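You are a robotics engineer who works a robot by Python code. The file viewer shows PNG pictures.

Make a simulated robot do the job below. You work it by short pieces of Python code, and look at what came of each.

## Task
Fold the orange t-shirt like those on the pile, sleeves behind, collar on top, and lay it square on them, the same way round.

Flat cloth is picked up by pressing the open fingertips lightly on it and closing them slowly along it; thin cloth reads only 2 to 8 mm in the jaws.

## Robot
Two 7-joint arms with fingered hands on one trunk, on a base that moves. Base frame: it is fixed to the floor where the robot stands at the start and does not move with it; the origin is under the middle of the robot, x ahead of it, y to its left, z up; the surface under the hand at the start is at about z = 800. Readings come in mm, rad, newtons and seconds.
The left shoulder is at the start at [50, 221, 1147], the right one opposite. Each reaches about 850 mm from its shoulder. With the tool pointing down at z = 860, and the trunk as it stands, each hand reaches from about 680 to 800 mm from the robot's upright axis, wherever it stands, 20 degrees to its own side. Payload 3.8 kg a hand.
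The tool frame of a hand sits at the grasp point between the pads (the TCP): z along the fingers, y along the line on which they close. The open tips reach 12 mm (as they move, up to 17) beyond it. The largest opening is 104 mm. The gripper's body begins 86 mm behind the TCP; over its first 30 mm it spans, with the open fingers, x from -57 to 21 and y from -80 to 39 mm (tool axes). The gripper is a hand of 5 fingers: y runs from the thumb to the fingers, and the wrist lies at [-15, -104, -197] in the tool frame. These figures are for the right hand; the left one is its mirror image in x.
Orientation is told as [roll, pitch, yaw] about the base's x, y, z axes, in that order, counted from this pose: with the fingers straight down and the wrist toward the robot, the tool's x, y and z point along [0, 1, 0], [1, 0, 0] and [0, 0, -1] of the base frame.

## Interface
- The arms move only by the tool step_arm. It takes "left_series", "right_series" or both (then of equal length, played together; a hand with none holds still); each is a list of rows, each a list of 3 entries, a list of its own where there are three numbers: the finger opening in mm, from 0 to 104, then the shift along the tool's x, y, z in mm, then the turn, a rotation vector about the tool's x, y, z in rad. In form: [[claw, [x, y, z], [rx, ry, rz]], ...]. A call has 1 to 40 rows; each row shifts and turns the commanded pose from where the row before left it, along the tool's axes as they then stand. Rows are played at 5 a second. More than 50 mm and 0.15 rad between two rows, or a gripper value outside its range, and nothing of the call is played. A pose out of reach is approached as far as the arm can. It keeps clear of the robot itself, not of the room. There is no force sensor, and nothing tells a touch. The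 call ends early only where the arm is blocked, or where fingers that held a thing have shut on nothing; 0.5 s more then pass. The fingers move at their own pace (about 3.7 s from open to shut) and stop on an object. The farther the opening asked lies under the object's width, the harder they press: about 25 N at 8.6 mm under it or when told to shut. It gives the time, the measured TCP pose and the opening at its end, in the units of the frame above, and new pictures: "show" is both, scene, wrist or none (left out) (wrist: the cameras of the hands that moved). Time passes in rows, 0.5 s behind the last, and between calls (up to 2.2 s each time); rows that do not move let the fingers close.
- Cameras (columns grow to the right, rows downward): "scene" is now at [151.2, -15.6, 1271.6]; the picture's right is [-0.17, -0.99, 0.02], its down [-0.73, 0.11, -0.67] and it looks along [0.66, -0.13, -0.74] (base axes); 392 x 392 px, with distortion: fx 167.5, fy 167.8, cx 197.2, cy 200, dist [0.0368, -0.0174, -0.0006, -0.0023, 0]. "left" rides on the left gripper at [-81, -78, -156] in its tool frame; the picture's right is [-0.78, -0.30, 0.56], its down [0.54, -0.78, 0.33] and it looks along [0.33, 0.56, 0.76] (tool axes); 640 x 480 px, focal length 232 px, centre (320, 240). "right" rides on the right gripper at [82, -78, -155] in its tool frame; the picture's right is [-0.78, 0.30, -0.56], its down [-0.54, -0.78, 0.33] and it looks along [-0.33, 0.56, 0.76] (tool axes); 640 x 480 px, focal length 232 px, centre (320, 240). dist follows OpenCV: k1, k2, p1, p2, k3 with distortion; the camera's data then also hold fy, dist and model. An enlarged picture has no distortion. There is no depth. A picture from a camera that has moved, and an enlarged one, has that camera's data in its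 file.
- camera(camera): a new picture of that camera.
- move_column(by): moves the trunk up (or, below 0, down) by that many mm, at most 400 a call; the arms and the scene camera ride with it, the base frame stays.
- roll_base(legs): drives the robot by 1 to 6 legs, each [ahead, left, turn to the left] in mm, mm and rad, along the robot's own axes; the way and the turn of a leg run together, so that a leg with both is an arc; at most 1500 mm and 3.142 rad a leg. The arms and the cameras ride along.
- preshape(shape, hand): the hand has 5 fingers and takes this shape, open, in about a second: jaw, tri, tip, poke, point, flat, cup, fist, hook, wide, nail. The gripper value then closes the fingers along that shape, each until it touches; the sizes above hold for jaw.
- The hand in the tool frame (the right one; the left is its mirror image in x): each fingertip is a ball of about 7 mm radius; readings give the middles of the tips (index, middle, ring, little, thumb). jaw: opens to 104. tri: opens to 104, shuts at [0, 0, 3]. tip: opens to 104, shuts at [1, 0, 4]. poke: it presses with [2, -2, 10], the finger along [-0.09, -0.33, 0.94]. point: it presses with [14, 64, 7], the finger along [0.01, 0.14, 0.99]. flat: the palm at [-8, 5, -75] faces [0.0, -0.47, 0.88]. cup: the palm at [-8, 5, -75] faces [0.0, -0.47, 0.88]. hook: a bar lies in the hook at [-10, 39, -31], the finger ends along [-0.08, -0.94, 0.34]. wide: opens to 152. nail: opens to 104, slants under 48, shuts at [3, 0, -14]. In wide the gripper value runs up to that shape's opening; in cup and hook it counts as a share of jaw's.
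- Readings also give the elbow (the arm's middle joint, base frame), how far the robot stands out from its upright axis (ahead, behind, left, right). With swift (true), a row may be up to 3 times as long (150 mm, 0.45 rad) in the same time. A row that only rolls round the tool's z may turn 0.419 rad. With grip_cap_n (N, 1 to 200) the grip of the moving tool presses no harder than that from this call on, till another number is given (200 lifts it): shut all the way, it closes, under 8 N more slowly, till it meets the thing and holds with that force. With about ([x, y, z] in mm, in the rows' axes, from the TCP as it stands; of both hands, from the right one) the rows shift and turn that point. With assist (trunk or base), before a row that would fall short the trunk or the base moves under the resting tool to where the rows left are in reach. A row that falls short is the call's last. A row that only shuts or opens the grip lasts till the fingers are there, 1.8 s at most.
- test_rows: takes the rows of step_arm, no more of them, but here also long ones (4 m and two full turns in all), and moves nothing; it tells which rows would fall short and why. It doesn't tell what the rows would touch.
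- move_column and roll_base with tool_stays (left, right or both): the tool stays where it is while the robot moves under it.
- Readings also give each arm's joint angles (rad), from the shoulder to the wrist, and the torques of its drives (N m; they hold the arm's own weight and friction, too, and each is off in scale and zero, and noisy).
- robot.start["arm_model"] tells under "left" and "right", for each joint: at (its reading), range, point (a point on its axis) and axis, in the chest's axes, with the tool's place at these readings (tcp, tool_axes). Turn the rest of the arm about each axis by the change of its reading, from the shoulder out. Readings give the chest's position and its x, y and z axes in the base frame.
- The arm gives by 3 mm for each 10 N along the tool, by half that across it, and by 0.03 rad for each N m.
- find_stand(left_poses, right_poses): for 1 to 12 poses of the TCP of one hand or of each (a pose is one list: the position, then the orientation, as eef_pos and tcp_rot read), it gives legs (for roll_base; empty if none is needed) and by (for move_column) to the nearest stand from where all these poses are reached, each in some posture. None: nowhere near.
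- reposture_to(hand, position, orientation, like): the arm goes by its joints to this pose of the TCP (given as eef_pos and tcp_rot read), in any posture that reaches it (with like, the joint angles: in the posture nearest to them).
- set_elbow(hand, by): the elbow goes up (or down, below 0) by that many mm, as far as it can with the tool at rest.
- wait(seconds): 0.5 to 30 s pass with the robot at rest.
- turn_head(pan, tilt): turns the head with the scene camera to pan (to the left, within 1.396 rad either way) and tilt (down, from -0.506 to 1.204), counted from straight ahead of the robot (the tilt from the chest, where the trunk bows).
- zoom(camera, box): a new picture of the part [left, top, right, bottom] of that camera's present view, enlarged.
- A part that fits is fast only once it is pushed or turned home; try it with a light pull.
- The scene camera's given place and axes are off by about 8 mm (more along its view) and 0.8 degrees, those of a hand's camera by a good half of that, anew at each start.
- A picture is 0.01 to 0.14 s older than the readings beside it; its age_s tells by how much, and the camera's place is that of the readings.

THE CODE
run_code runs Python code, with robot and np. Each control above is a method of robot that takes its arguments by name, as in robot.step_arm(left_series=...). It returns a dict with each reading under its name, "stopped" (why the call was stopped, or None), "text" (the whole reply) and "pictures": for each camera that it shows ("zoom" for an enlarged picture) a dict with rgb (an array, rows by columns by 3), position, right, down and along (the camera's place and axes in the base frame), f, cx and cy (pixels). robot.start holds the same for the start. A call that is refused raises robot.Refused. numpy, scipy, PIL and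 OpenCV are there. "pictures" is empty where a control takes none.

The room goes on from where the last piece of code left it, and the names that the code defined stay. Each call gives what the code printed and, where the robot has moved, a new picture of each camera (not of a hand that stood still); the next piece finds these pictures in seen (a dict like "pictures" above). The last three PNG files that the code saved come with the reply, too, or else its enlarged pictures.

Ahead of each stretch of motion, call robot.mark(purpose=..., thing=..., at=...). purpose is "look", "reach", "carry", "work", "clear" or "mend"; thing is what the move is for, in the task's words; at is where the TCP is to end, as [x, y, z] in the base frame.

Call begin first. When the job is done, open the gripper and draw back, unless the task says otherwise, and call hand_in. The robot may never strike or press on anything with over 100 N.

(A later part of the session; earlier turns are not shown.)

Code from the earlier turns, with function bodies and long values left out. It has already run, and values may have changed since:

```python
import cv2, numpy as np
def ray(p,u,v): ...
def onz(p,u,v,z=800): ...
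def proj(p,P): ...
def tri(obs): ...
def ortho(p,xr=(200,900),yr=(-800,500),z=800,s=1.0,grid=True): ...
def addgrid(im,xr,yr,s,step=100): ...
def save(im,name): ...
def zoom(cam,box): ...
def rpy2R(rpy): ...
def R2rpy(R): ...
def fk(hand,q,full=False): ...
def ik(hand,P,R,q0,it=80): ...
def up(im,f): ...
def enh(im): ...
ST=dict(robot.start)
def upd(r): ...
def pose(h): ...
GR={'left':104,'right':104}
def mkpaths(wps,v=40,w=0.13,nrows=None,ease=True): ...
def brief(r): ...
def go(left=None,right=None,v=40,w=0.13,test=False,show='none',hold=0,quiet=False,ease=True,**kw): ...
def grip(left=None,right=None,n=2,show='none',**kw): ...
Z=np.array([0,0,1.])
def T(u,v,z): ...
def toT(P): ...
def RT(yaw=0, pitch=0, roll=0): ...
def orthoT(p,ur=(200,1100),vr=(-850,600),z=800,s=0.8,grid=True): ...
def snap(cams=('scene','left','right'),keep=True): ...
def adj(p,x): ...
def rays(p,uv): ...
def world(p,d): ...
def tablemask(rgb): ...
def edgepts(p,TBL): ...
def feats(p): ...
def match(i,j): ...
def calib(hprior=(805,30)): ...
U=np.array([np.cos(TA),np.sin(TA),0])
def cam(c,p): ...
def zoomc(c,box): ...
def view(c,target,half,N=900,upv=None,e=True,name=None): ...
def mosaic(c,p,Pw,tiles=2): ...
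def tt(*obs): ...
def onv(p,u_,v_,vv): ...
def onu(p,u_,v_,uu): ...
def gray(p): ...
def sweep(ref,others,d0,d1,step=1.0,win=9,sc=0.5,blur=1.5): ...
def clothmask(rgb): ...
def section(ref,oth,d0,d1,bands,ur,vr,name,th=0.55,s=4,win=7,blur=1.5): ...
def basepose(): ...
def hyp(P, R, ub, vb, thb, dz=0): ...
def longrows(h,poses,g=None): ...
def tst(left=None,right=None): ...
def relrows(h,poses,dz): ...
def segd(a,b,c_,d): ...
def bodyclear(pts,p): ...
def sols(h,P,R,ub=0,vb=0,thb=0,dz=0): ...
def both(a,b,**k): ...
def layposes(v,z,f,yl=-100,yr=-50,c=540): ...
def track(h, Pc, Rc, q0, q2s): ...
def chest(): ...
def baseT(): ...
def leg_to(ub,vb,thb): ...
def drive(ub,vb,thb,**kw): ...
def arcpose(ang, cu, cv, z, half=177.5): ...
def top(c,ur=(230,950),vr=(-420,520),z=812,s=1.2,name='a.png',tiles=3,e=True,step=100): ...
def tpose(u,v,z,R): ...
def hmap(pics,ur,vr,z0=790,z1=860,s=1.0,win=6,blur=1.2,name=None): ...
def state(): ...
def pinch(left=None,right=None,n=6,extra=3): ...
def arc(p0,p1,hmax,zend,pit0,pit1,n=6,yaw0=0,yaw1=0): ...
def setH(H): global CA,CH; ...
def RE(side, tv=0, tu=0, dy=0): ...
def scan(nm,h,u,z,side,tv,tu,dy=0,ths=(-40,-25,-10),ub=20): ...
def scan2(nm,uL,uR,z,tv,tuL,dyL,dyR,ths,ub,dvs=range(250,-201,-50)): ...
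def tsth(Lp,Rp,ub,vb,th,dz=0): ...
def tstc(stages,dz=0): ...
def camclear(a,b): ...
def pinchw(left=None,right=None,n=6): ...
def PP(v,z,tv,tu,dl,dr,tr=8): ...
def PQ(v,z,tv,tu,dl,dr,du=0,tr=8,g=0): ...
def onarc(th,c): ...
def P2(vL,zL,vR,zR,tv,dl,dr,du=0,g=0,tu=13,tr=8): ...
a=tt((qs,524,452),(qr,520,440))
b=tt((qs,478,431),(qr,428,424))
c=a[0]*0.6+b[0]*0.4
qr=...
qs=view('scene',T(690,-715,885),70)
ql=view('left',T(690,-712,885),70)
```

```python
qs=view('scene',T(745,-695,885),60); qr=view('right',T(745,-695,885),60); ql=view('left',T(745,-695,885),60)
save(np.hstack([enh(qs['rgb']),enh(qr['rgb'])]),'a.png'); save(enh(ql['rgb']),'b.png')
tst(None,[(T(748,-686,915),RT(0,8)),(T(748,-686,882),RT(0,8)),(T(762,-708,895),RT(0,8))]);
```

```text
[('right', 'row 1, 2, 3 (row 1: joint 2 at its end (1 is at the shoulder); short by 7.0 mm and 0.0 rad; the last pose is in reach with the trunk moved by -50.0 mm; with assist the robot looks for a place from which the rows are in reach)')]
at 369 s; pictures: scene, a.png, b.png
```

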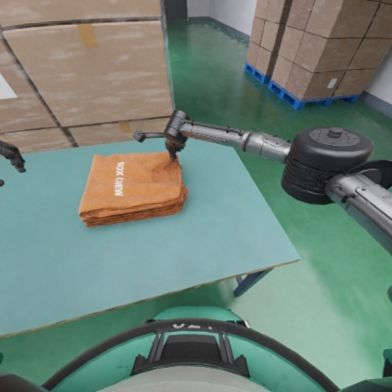

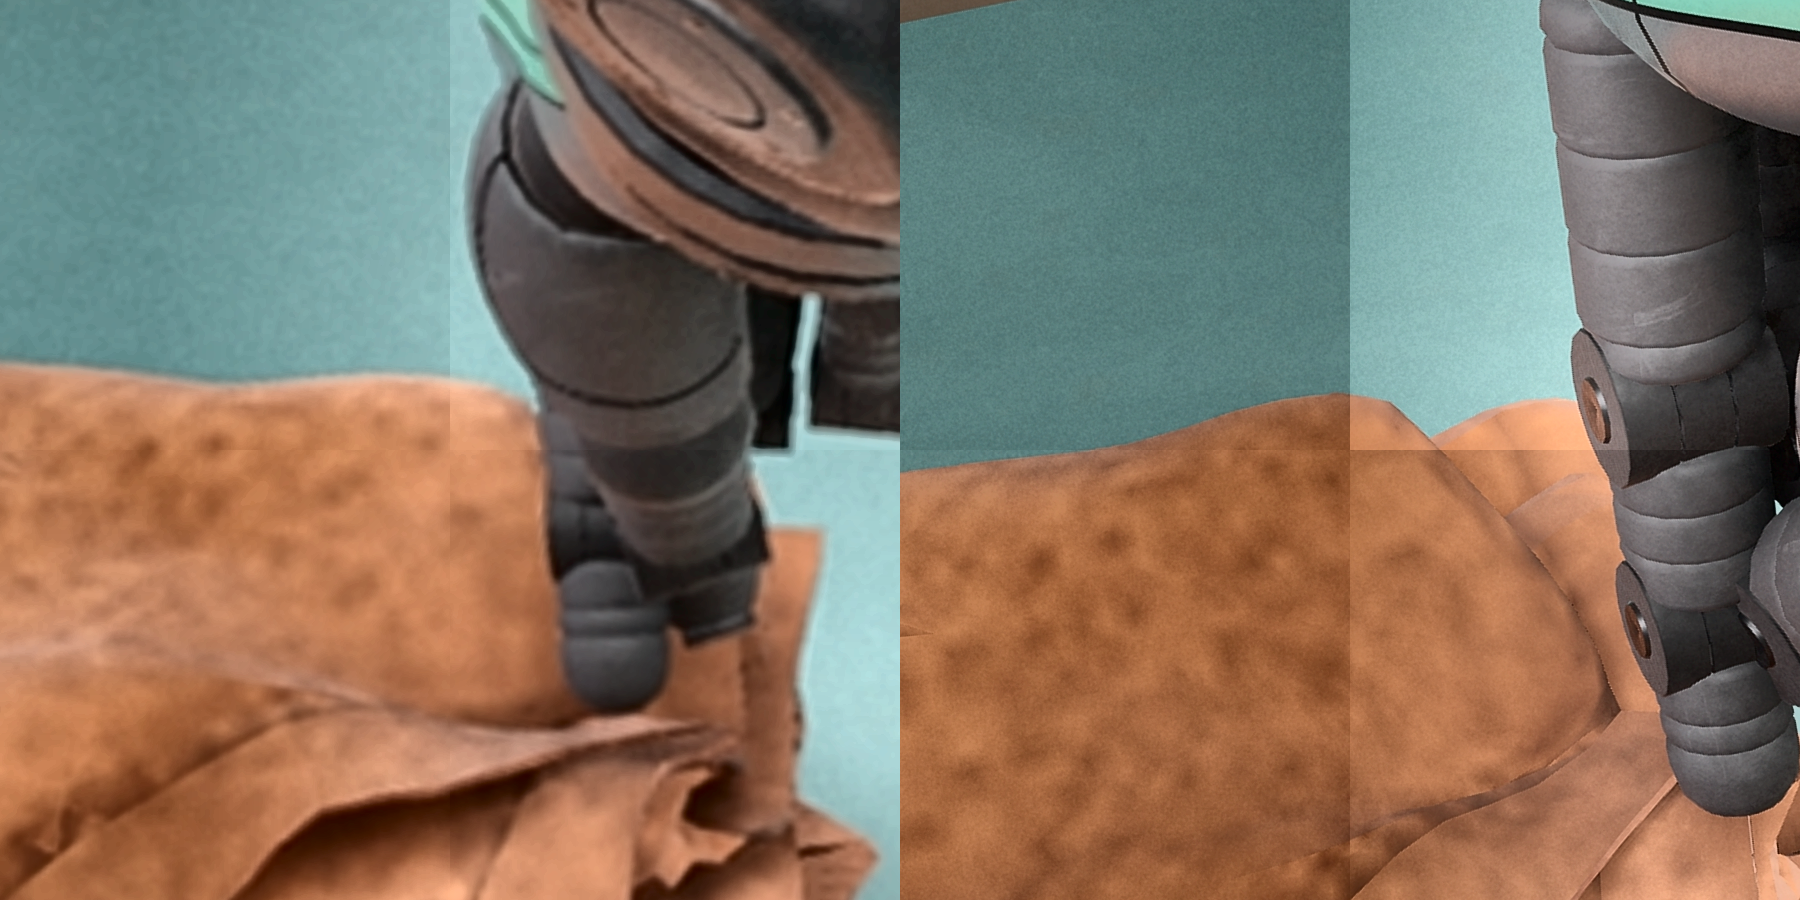

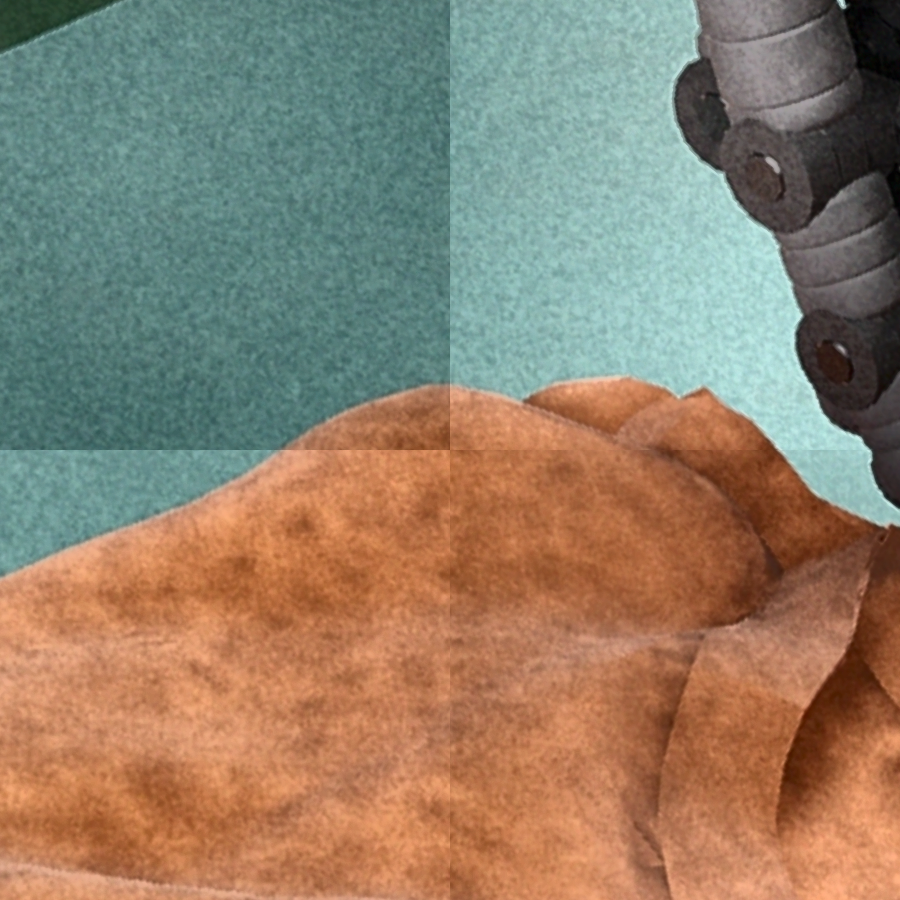

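```python
qs=view('scene',T(640,-560,880),230,N=1100); ql=view('left',T(640,-560,880),230,N=1100)
H,bst=hmap([qs,ql],(490,800),(-750,-390),z0=855,z1=920,name='a.png')
m=bst>0.55; print(np.percentile(H[m],[5,25,50,75,95,99]))
qa=view('scene',T(780,-420,885),70); qb=view('right',T(780,-420,885),70)
save(np.hstack([enh(qa['rgb']),enh(qb['rgb'])]),'b.png')
view('scene',T(620,-560,880),220,name='c.png');
```

```text
[864. 878. 886. 890. 910. 919.]
at 369 s; pictures: a.png, b.png, c.png
```

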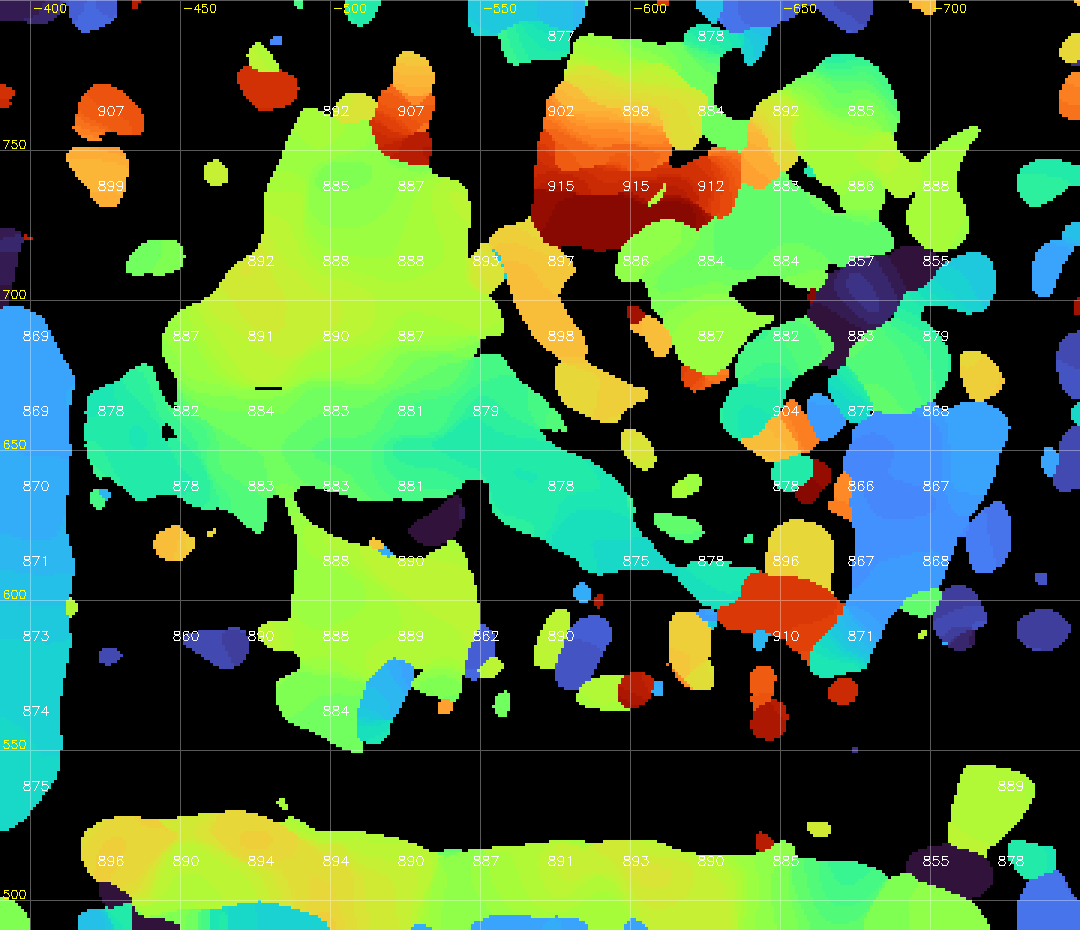

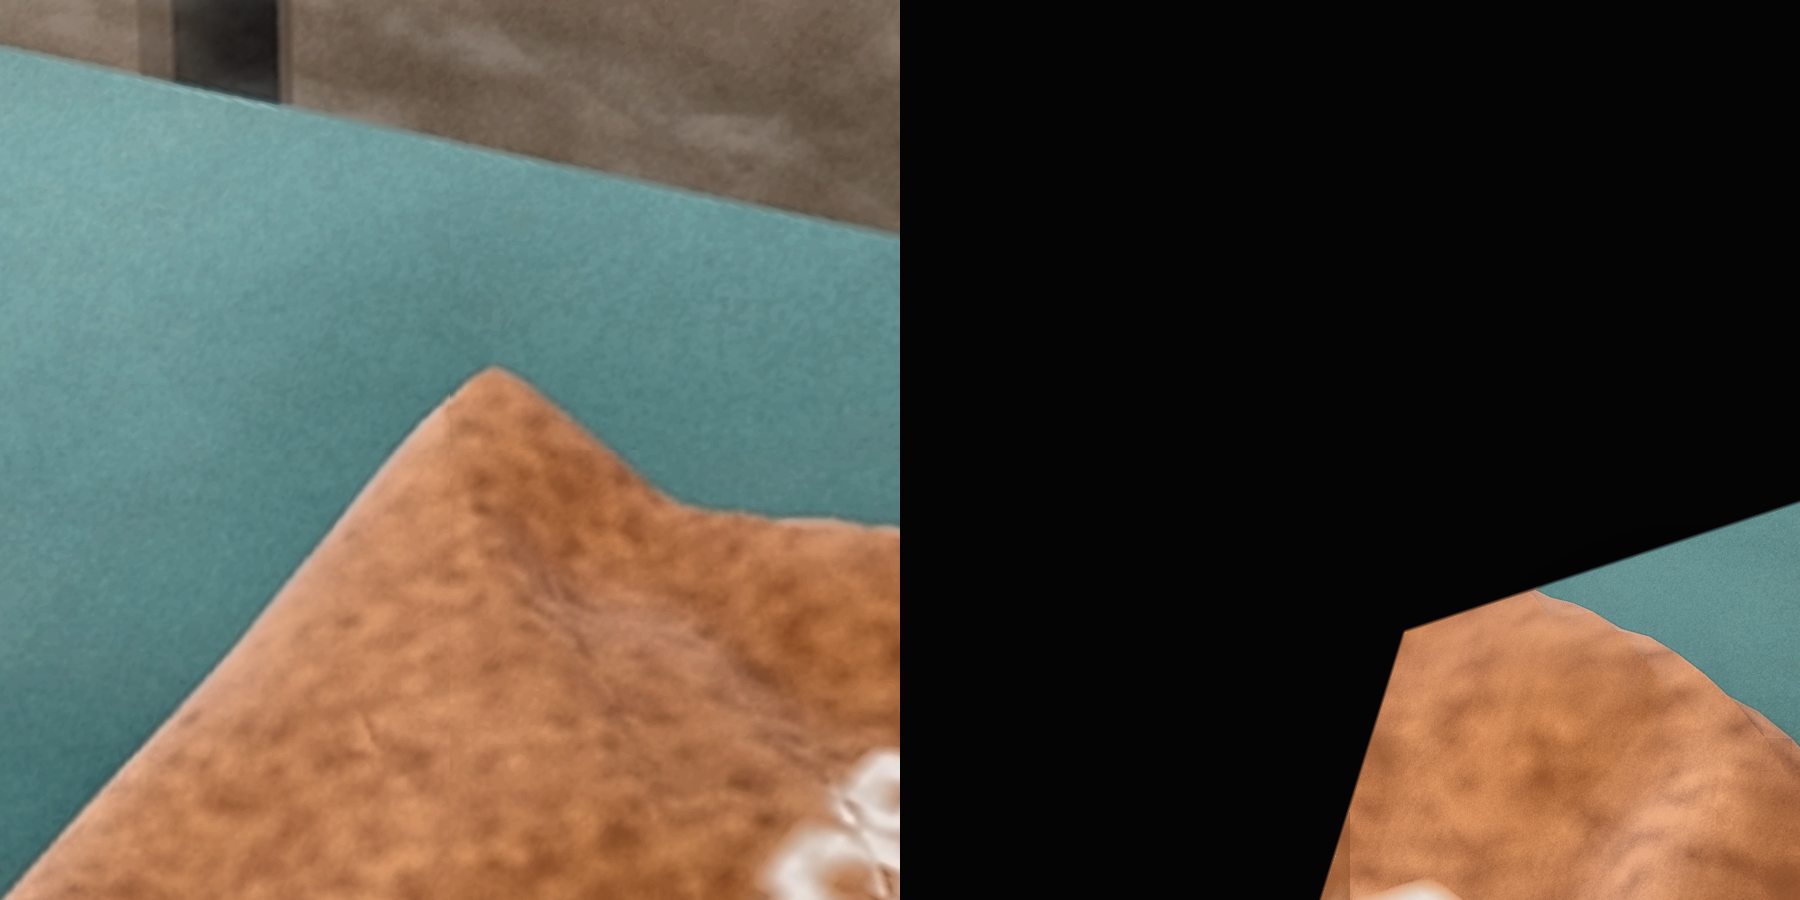

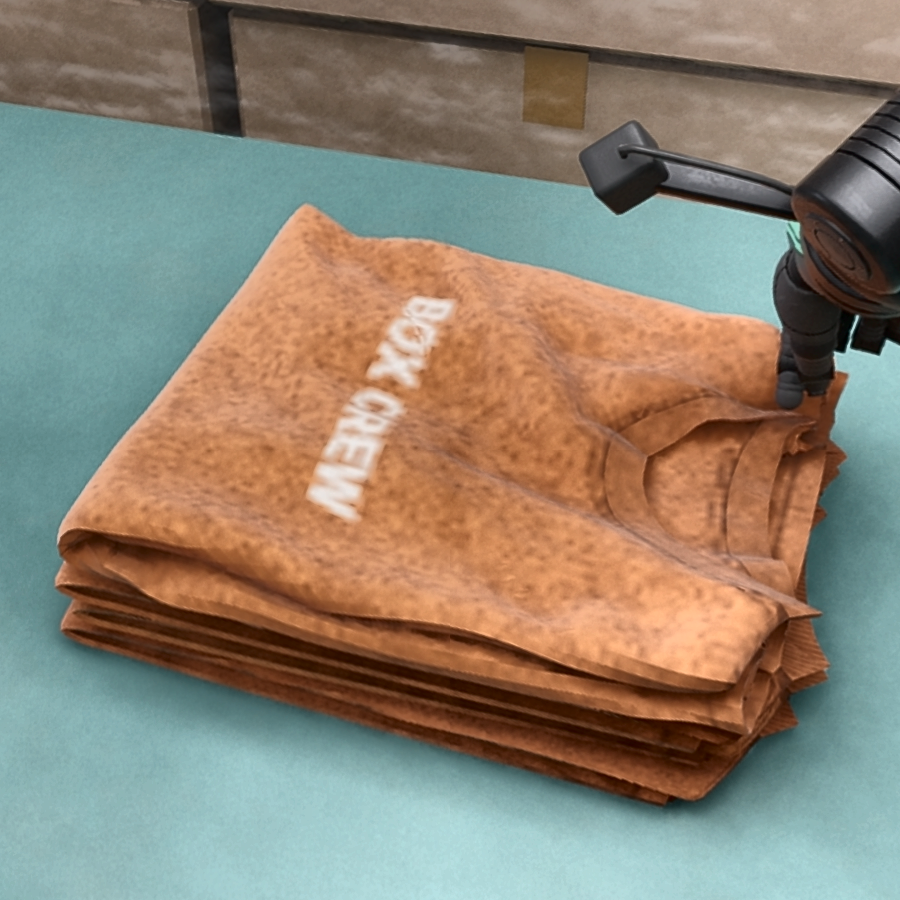

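```python
p,R=pose('right'); tip=p+R@np.array(ST['right_fingertips'][0]); print(toT(tip))
q1=view('scene',T(725,-705,890),55); q2=view('left',T(725,-705,890),55)
ims=[]
for q in (q1,q2):
    im=enh(q['rgb']).copy(); uv=proj(q,tip); cv2.circle(im,tuple(int(k) for k in np.ravel(uv)[:2]),8,(0,255,255),2); ims.append(im)
save(np.hstack(ims),'a.png')
for pit,yaw in[(12,0),(14,-10),(16,0),(12,-20)]:
    tst(None,[(T(746,-688,912),RT(yaw,pit)),(T(746,-688,880),RT(yaw,pit)),(T(760,-710,893),RT(yaw,pit+2))])
```

```text
[ 688.2167 -716.2919  891.3854]
   [('every', '')]
   [('right', 'row 2 (row 2: joint 2 at its end (1 is at the shoulder); short by 11.0 mm and 0.0 rad; the last pose is in reach with the trunk moved by -150.0 mm; with assist the robot looks for a place from which the rows are in reach)')]
   [('every', '')]
   [('right', 'row 1, 2, 3 (row 1: joint 2 at its end (1 is at the shoulder); short by 13.0 mm and 0.07 rad; the last pose is in reach with the trunk moved by -50.0 mm; with assist the robot looks for a place from which the rows are in reach)')]
at 369 s; pictures: scene, a.png
```

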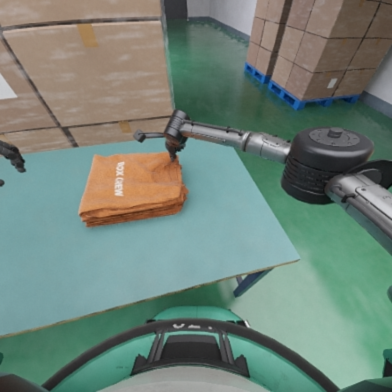

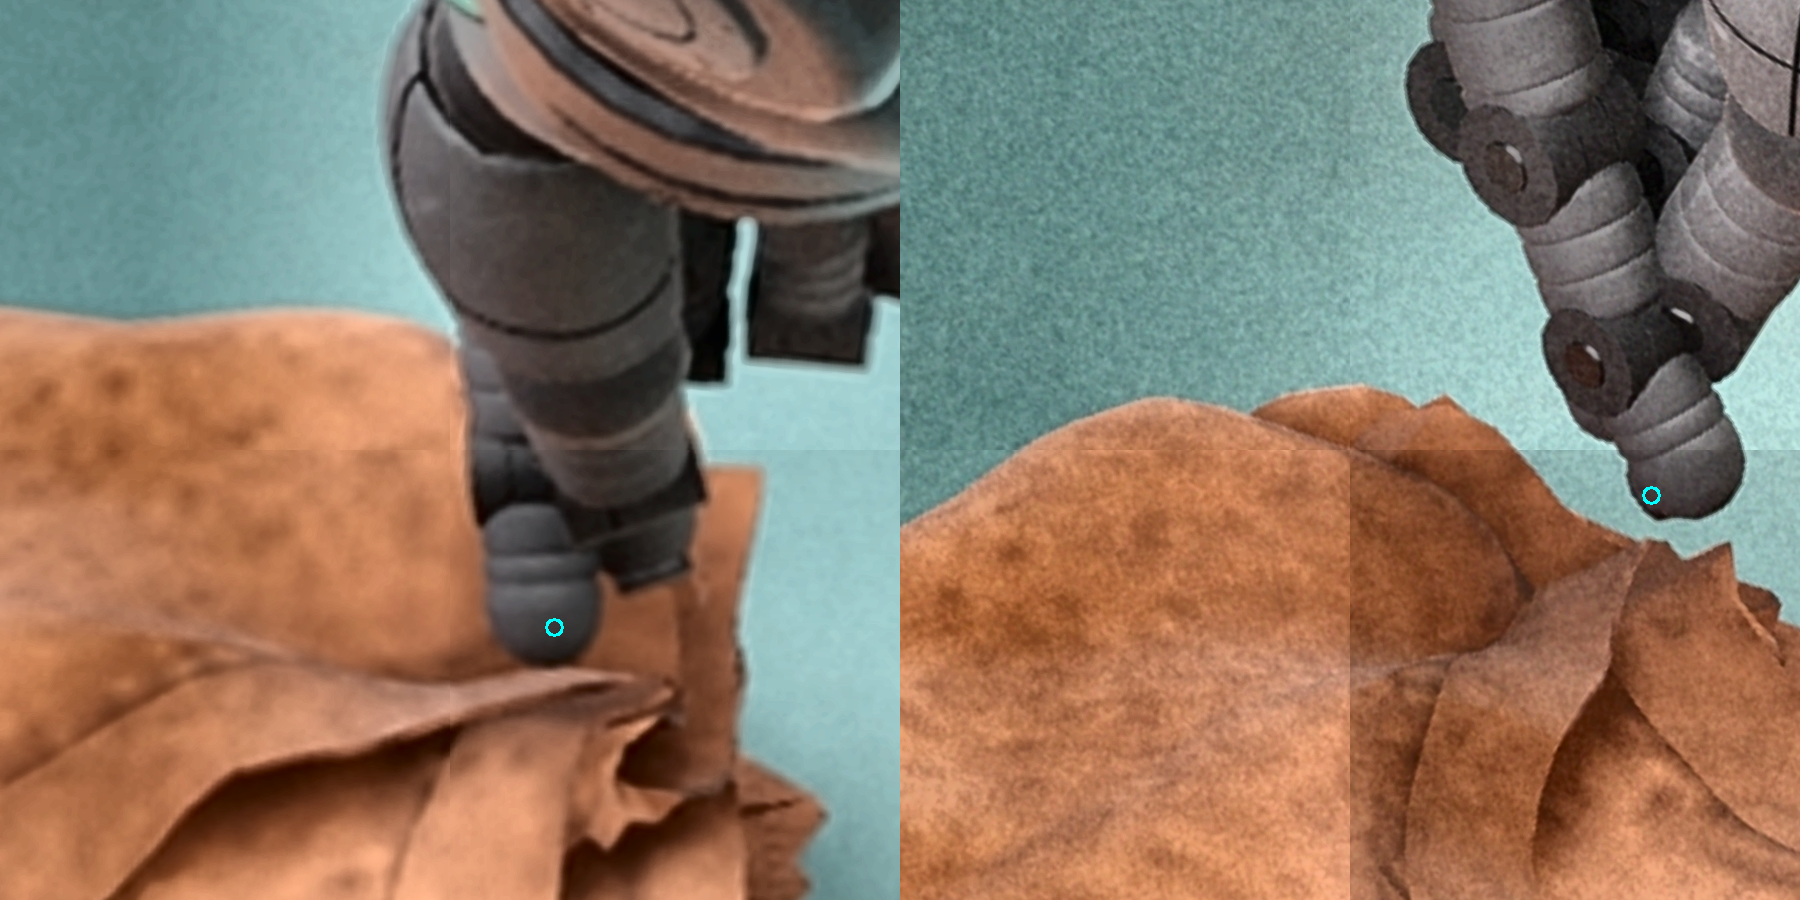

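```python
robot.mark(purpose='mend',thing='orange t-shirt: far shoulder',at=T(764,-708,890).tolist())
Rq=RT(0,14)
t=tst(None,[(T(753,-688,912),Rq),(T(753,-688,880),Rq),(T(764,-710,893),RT(0,16))])
if 'every row is in reach' in t:
    r=go(right=[(T(705,-712,915),RT(0,7),28),(T(753,-688,915),Rq,28)],v=12,hold=3,quiet=True)
    r=go(right=[(T(753,-688,880),Rq,28)],v=10,quiet=True); state()
    qs=view('scene',T(750,-690,885),60); ql=view('left',T(750,-690,885),60)
    save(np.hstack([enh(qs['rgb']),enh(ql['rgb'])]),'a.png')
    view('right',T(750,-690,885),60,name='b.png');
```

```text
[('every', '')]
left [ 540.8 -328.9 1039.3] [-0.007, -0.175, -1.136] tips [[-6.5, 24.5, 3.9], [10.9, 23.3, 4.0], [26.7, 24.2, -0.6], [41.3, 27.0, -11.8], [-0.2, -25.0, 3.7]] tq [7.08, 10.27, 4.62, 3.89, 0.57, 0.76, 0.01]
right [ 751.5 -688.6  882.2] [0.0, -0.244, -0.253] tips [[0.3, 20.2, 3.9], [-8.8, -4.3, -46.9], [-24.7, -6.8, -55.8], [-35.5, -7.3, -62.0], [0.6, -21.6, 3.4]] tq [17.94, -2.12, 0.98, 1.75, -0.21, 0.37, 0.0]
at 373 s; pictures: scene, right, a.png, b.png
```

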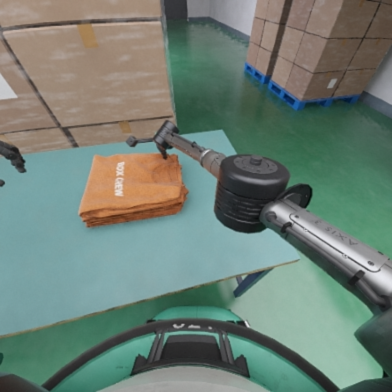

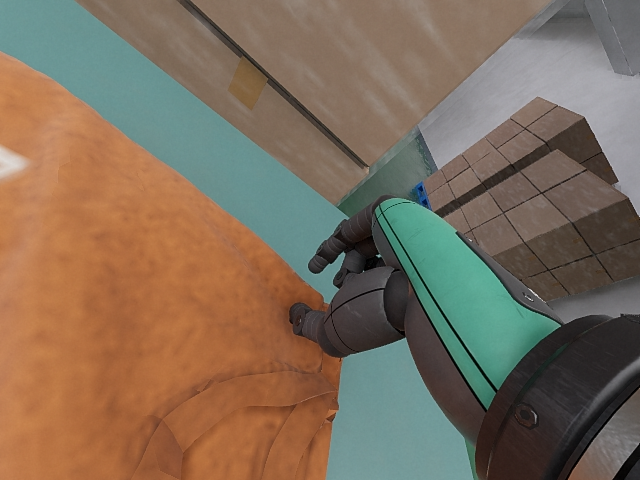

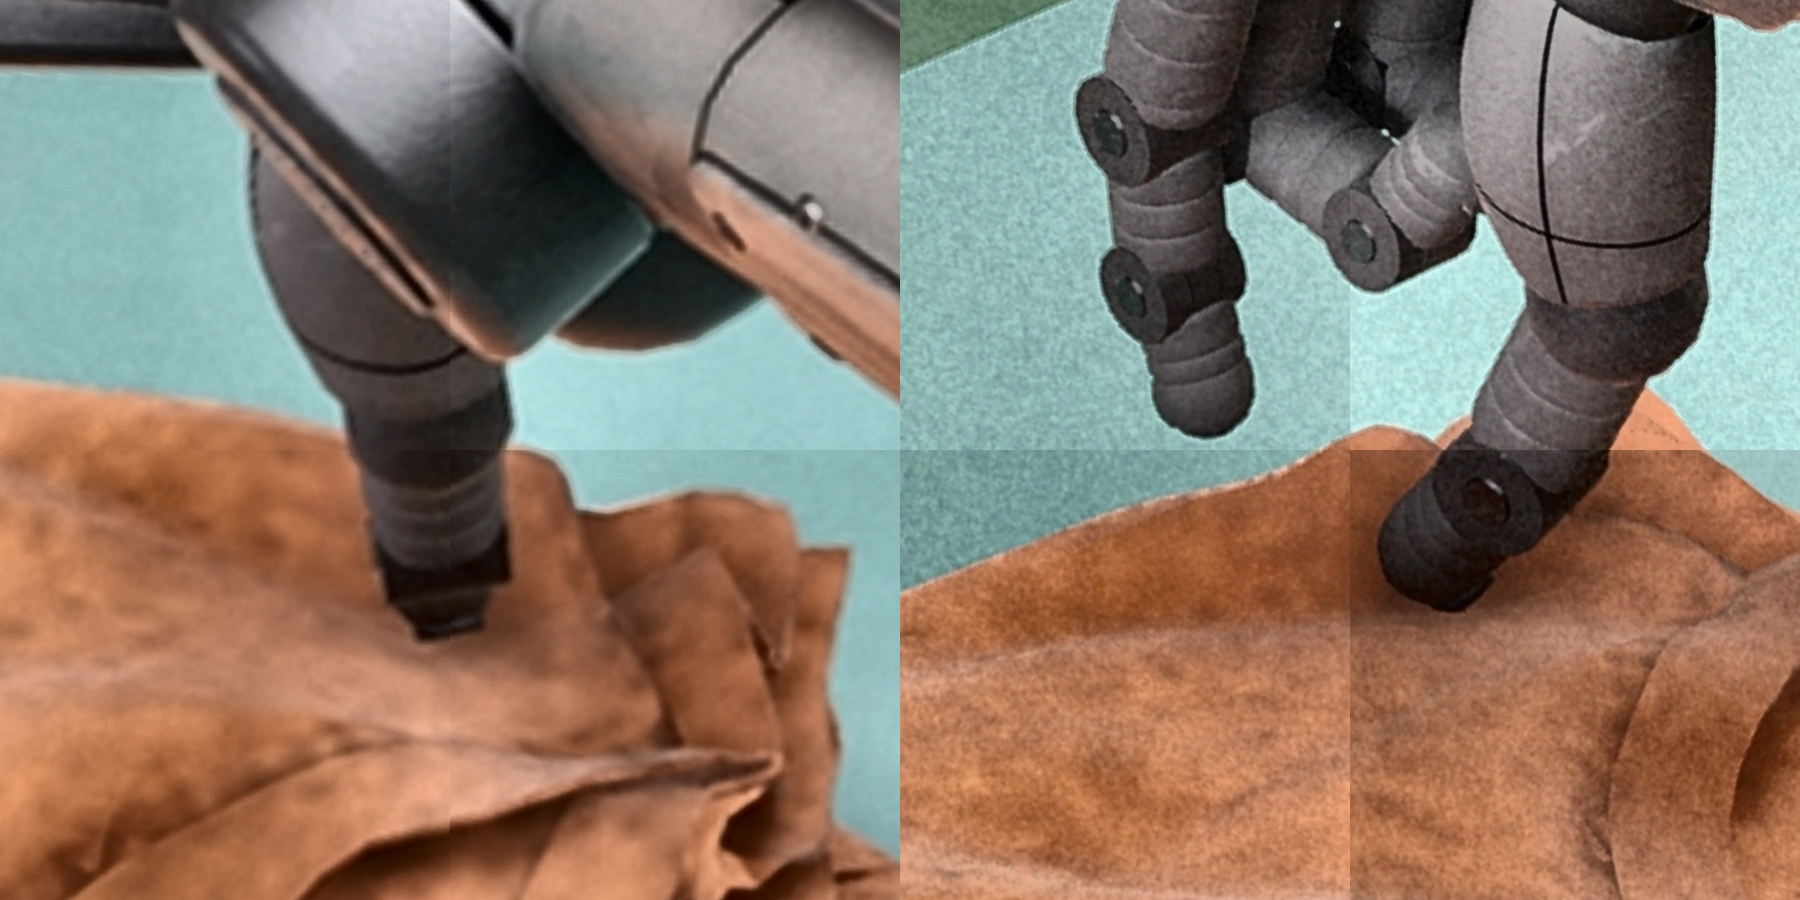

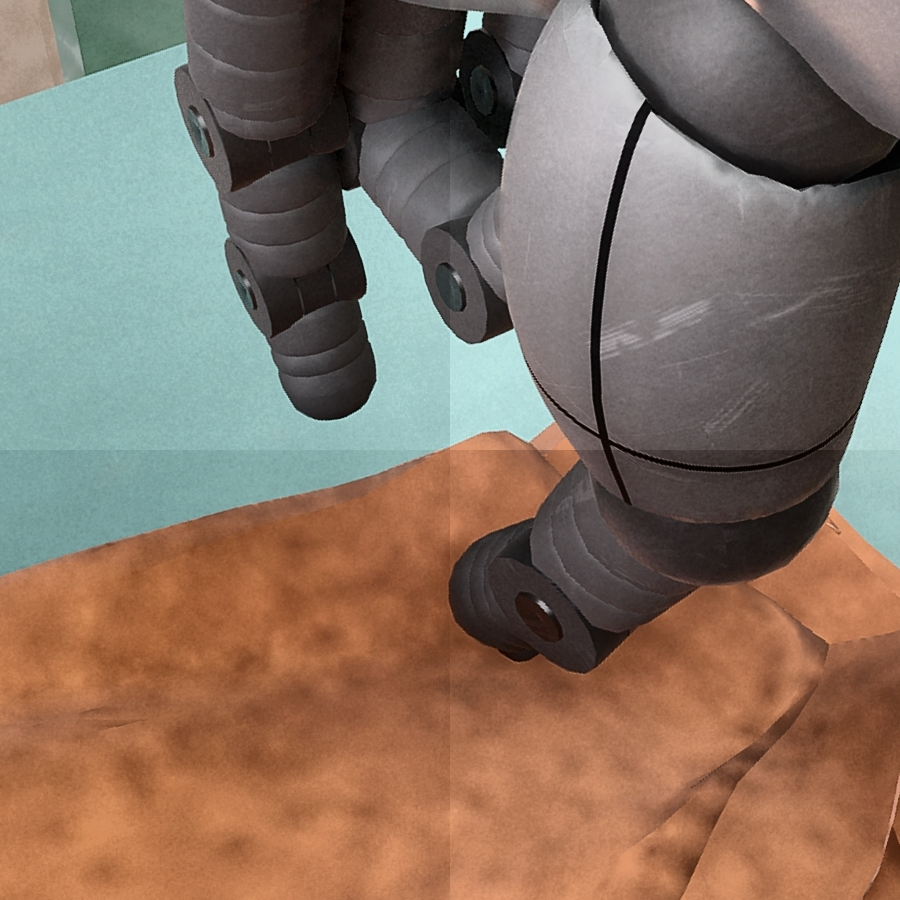

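```python
dt=pose('right')[1].T
rows=[[28,(dt@(-2*U-5*Z)).tolist(),[0,0,0]]]+[[0,(dt@(-7*U-3*Z)/5).tolist(),[0,0,0]] for _ in range(5)]+[[0,[0,0,0],[0,0,0]]]
r=upd(robot.step_arm(right_series=rows,show='none',grip_cap_n=12)); GR['right']=0; print(r['stopped']); state()
r=go(right=[(T(748,-696,890),RT(0,15),0)],v=7,quiet=True); state()
qs=view('scene',T(745,-690,885),70); ql=view('left',T(745,-690,885),70)
save(np.hstack([enh(qs['rgb']),enh(ql['rgb'])]),'a.png')
view('right',T(745,-690,885),70,name='b.png');
```

```text
None
left [ 540.1 -328.5 1039.8] [-0.007, -0.176, -1.136] tips [[-6.5, 24.5, 3.9], [10.9, 23.3, 4.0], [26.7, 24.2, -0.6], [41.3, 27.0, -11.8], [-0.2, -25.0, 3.7]] tq [7.51, 10.69, 4.27, 3.83, 0.56, 0.75, 0.0]
right [ 741.9 -687.5  877.2] [0.0, -0.244, -0.253] tips [[2.3, 6.8, 4.9], [-8.9, -3.3, -49.0], [-25.1, -7.4, -56.5], [-36.0, -7.5, -62.8], [-0.3, -8.1, 3.7]] tq [14.47, -1.18, 1.92, 0.05, -0.12, 0.01, -0.11]
left [ 541.2 -328.4 1039.3] [-0.007, -0.175, -1.136] tips [[-6.5, 24.5, 3.9], [10.9, 23.3, 4.0], [26.7, 24.2, -0.6], [41.3, 27.0, -11.8], [-0.2, -25.0, 3.7]] tq [7.17, 10.21, 4.5, 3.89, 0.54, 0.78, -0.04]
right [ 748.7 -696.7  886.4] [-0.002, -0.258, -0.26] tips [[2.3, 6.8, 4.9], [-8.6, -1.7, -60.6], [-24.8, -4.7, -65.1], [-37.4, -6.5, -70.5], [-3.2, -6.3, 2.8]] tq [20.09, -1.05, 3.01, 0.64, -0.55, 0.46, 0.02]
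at 376 s; pictures: scene, right, a.png, b.png
```

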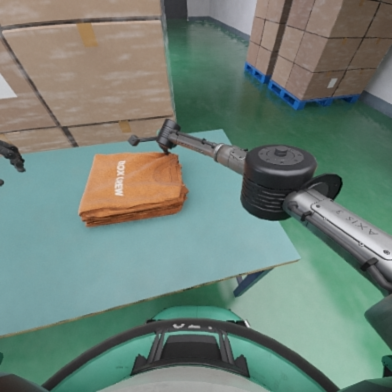

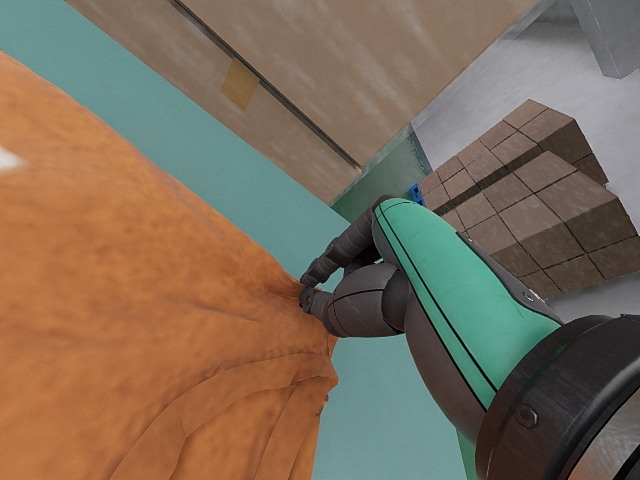

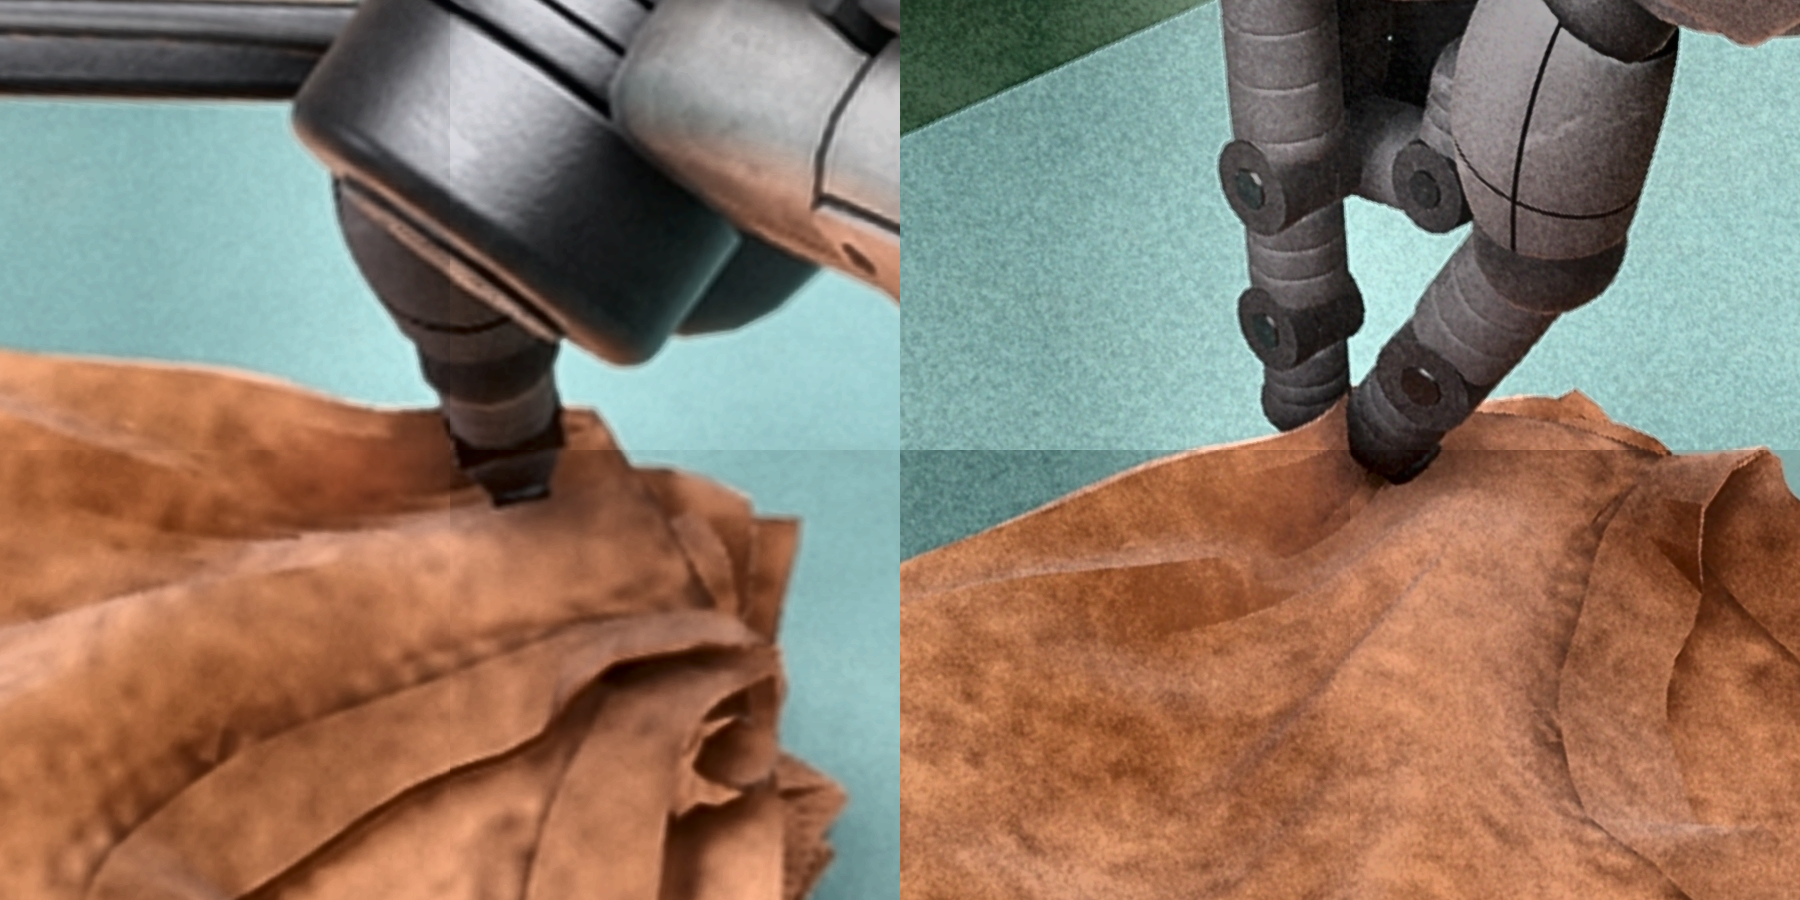

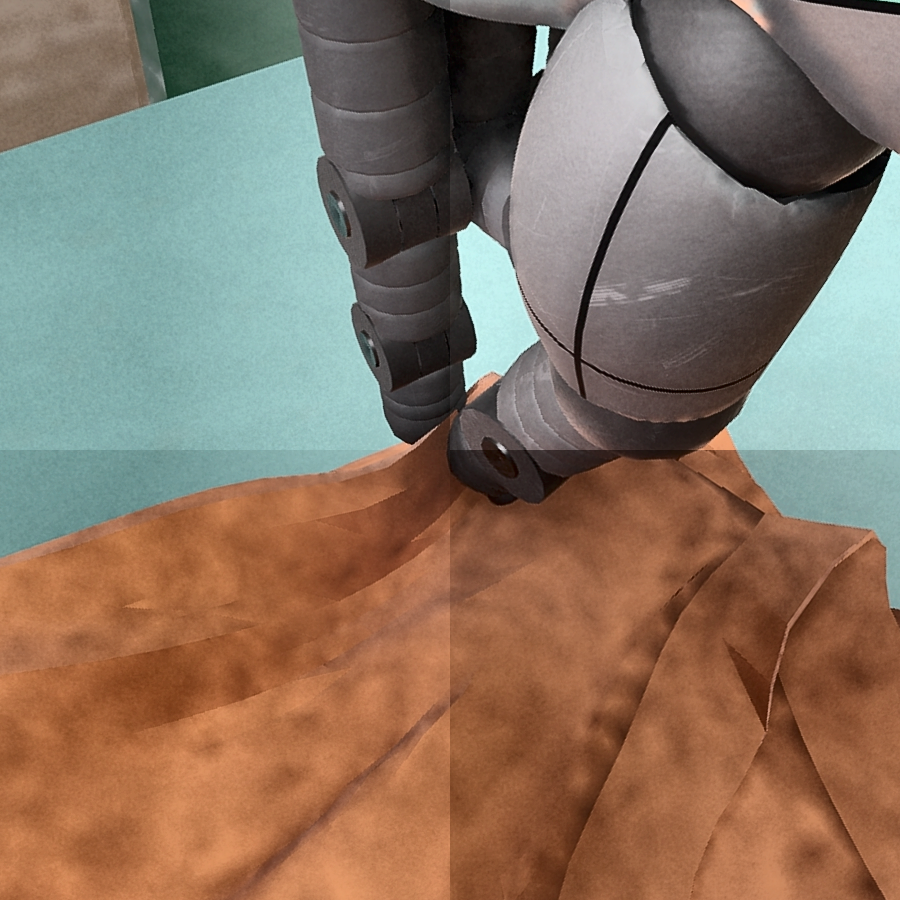

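```python
r=go(right=[(T(757,-707,890),RT(0,17),0),(T(757,-708,883),RT(0,17),0)],v=6,quiet=True); state()
top('scene',(430,850),(-800,-340),z=880,s=2.3,name='a.png',step=20,tiles=2)
view('left',T(640,-600,885),200,name='b.png');
```

```text
left [ 541.1 -328.4 1039.2] [-0.007, -0.175, -1.136] tips [[-6.5, 24.5, 3.9], [10.9, 23.3, 4.0], [26.7, 24.2, -0.6], [41.3, 27.0, -11.8], [-0.2, -25.0, 3.7]] tq [6.87, 10.28, 4.09, 3.76, 0.51, 0.81, -0.02]
right [ 756.8 -707.6  883.2] [0.0, -0.3, -0.26] tips [[2.3, 6.8, 4.9], [-8.6, -1.7, -60.6], [-25.7, -3.8, -65.3], [-36.6, -4.9, -70.8], [-3.2, -6.3, 2.8]] tq [19.43, -1.4, 2.95, 0.48, -0.45, 0.43, 0.01]
at 378 s; pictures: scene, right, a.png, b.png
```

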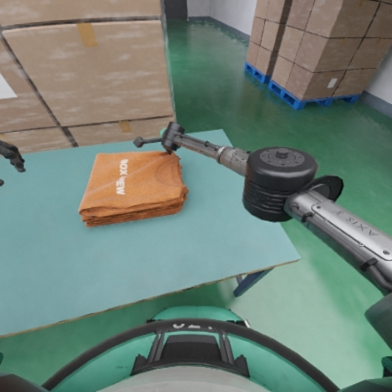

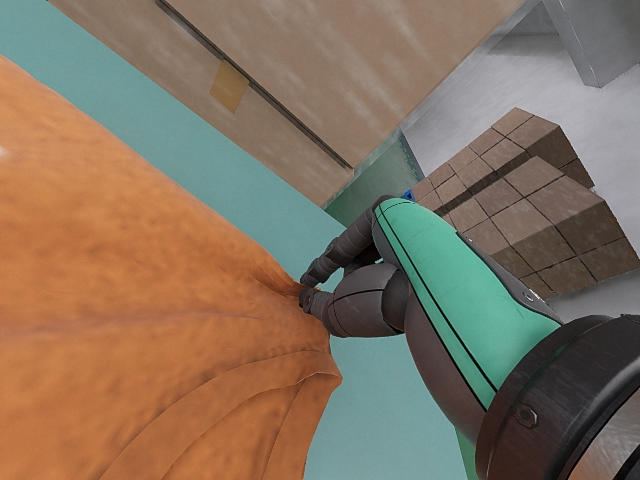

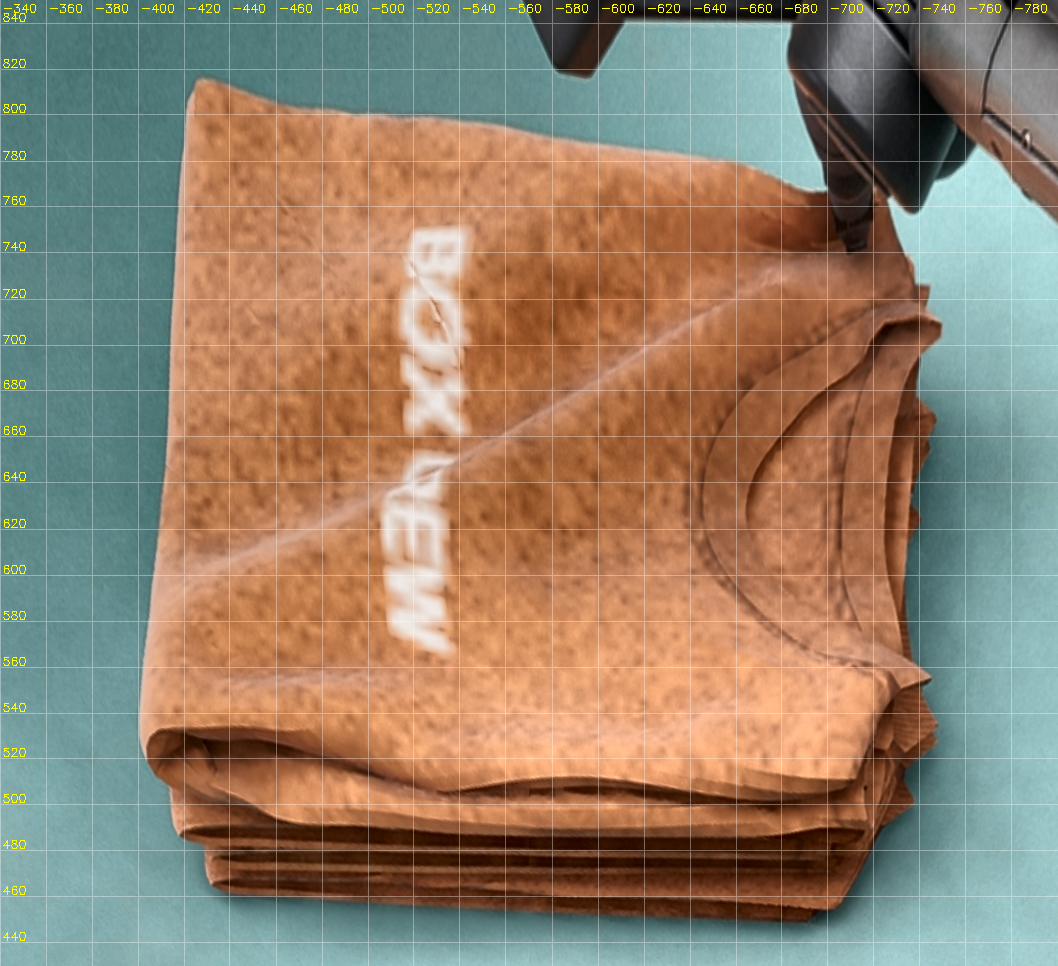

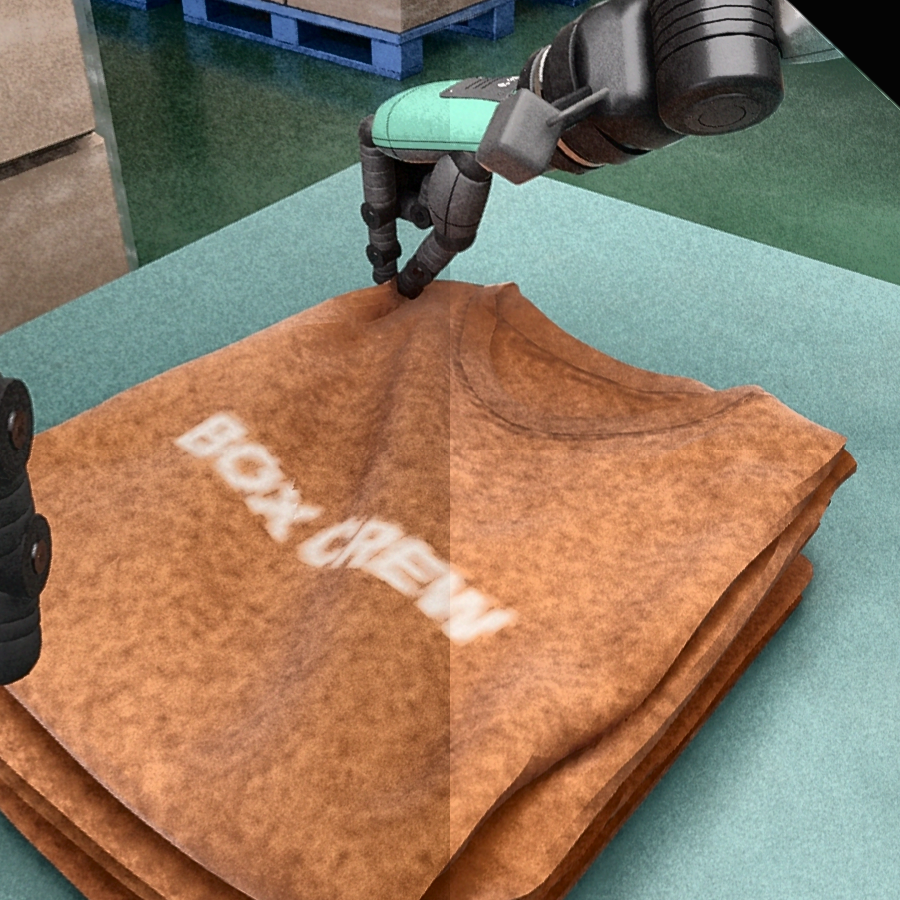

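```python
robot.mark(purpose='clear',thing='orange t-shirt',at=T(470,-850,1030).tolist())
r=go(right=[(T(762,-705,889),RT(0,18),24)],v=3,hold=2,quiet=True,grip_cap_n=200)
ret=[(T(760,-708,930),RT(0,18),30),(T(660,-780,1000),RT(0,14),50),(T(470,-860,1030),RT(0,10),60)]
t=go(right=ret,v=[15,30,35],test=True)
if 'every row is in reach' in t:
    r=go(right=ret,v=[15,30,35])
    top('scene',(430,850),(-800,-340),z=880,s=2.3,name='a.png',step=20,tiles=2)
    view('scene',T(620,-560,880),220,name='b.png')
    view('right',T(630,-600,870),220,name='c.png');
```

```text
15 rows; [('every row is in reach', '')]
t=382.8 stopped=None
 left T[540.9, -328.4, 1039.2] rot [-0.007, -0.175, -1.136] grip 33.8 q [0.17, 0.8, 0.69, 1.88, 1.42, -1.74, -0.61]
 right T[469.0, -859.0, 1030.0] rot [0.004, -0.18, -0.265] grip 57.2 q [1.7, 0.99, -1.55, 2.3, 0.86, -1.23, 1.21]
at 383 s; pictures: scene, right, a.png, b.png, c.png
```

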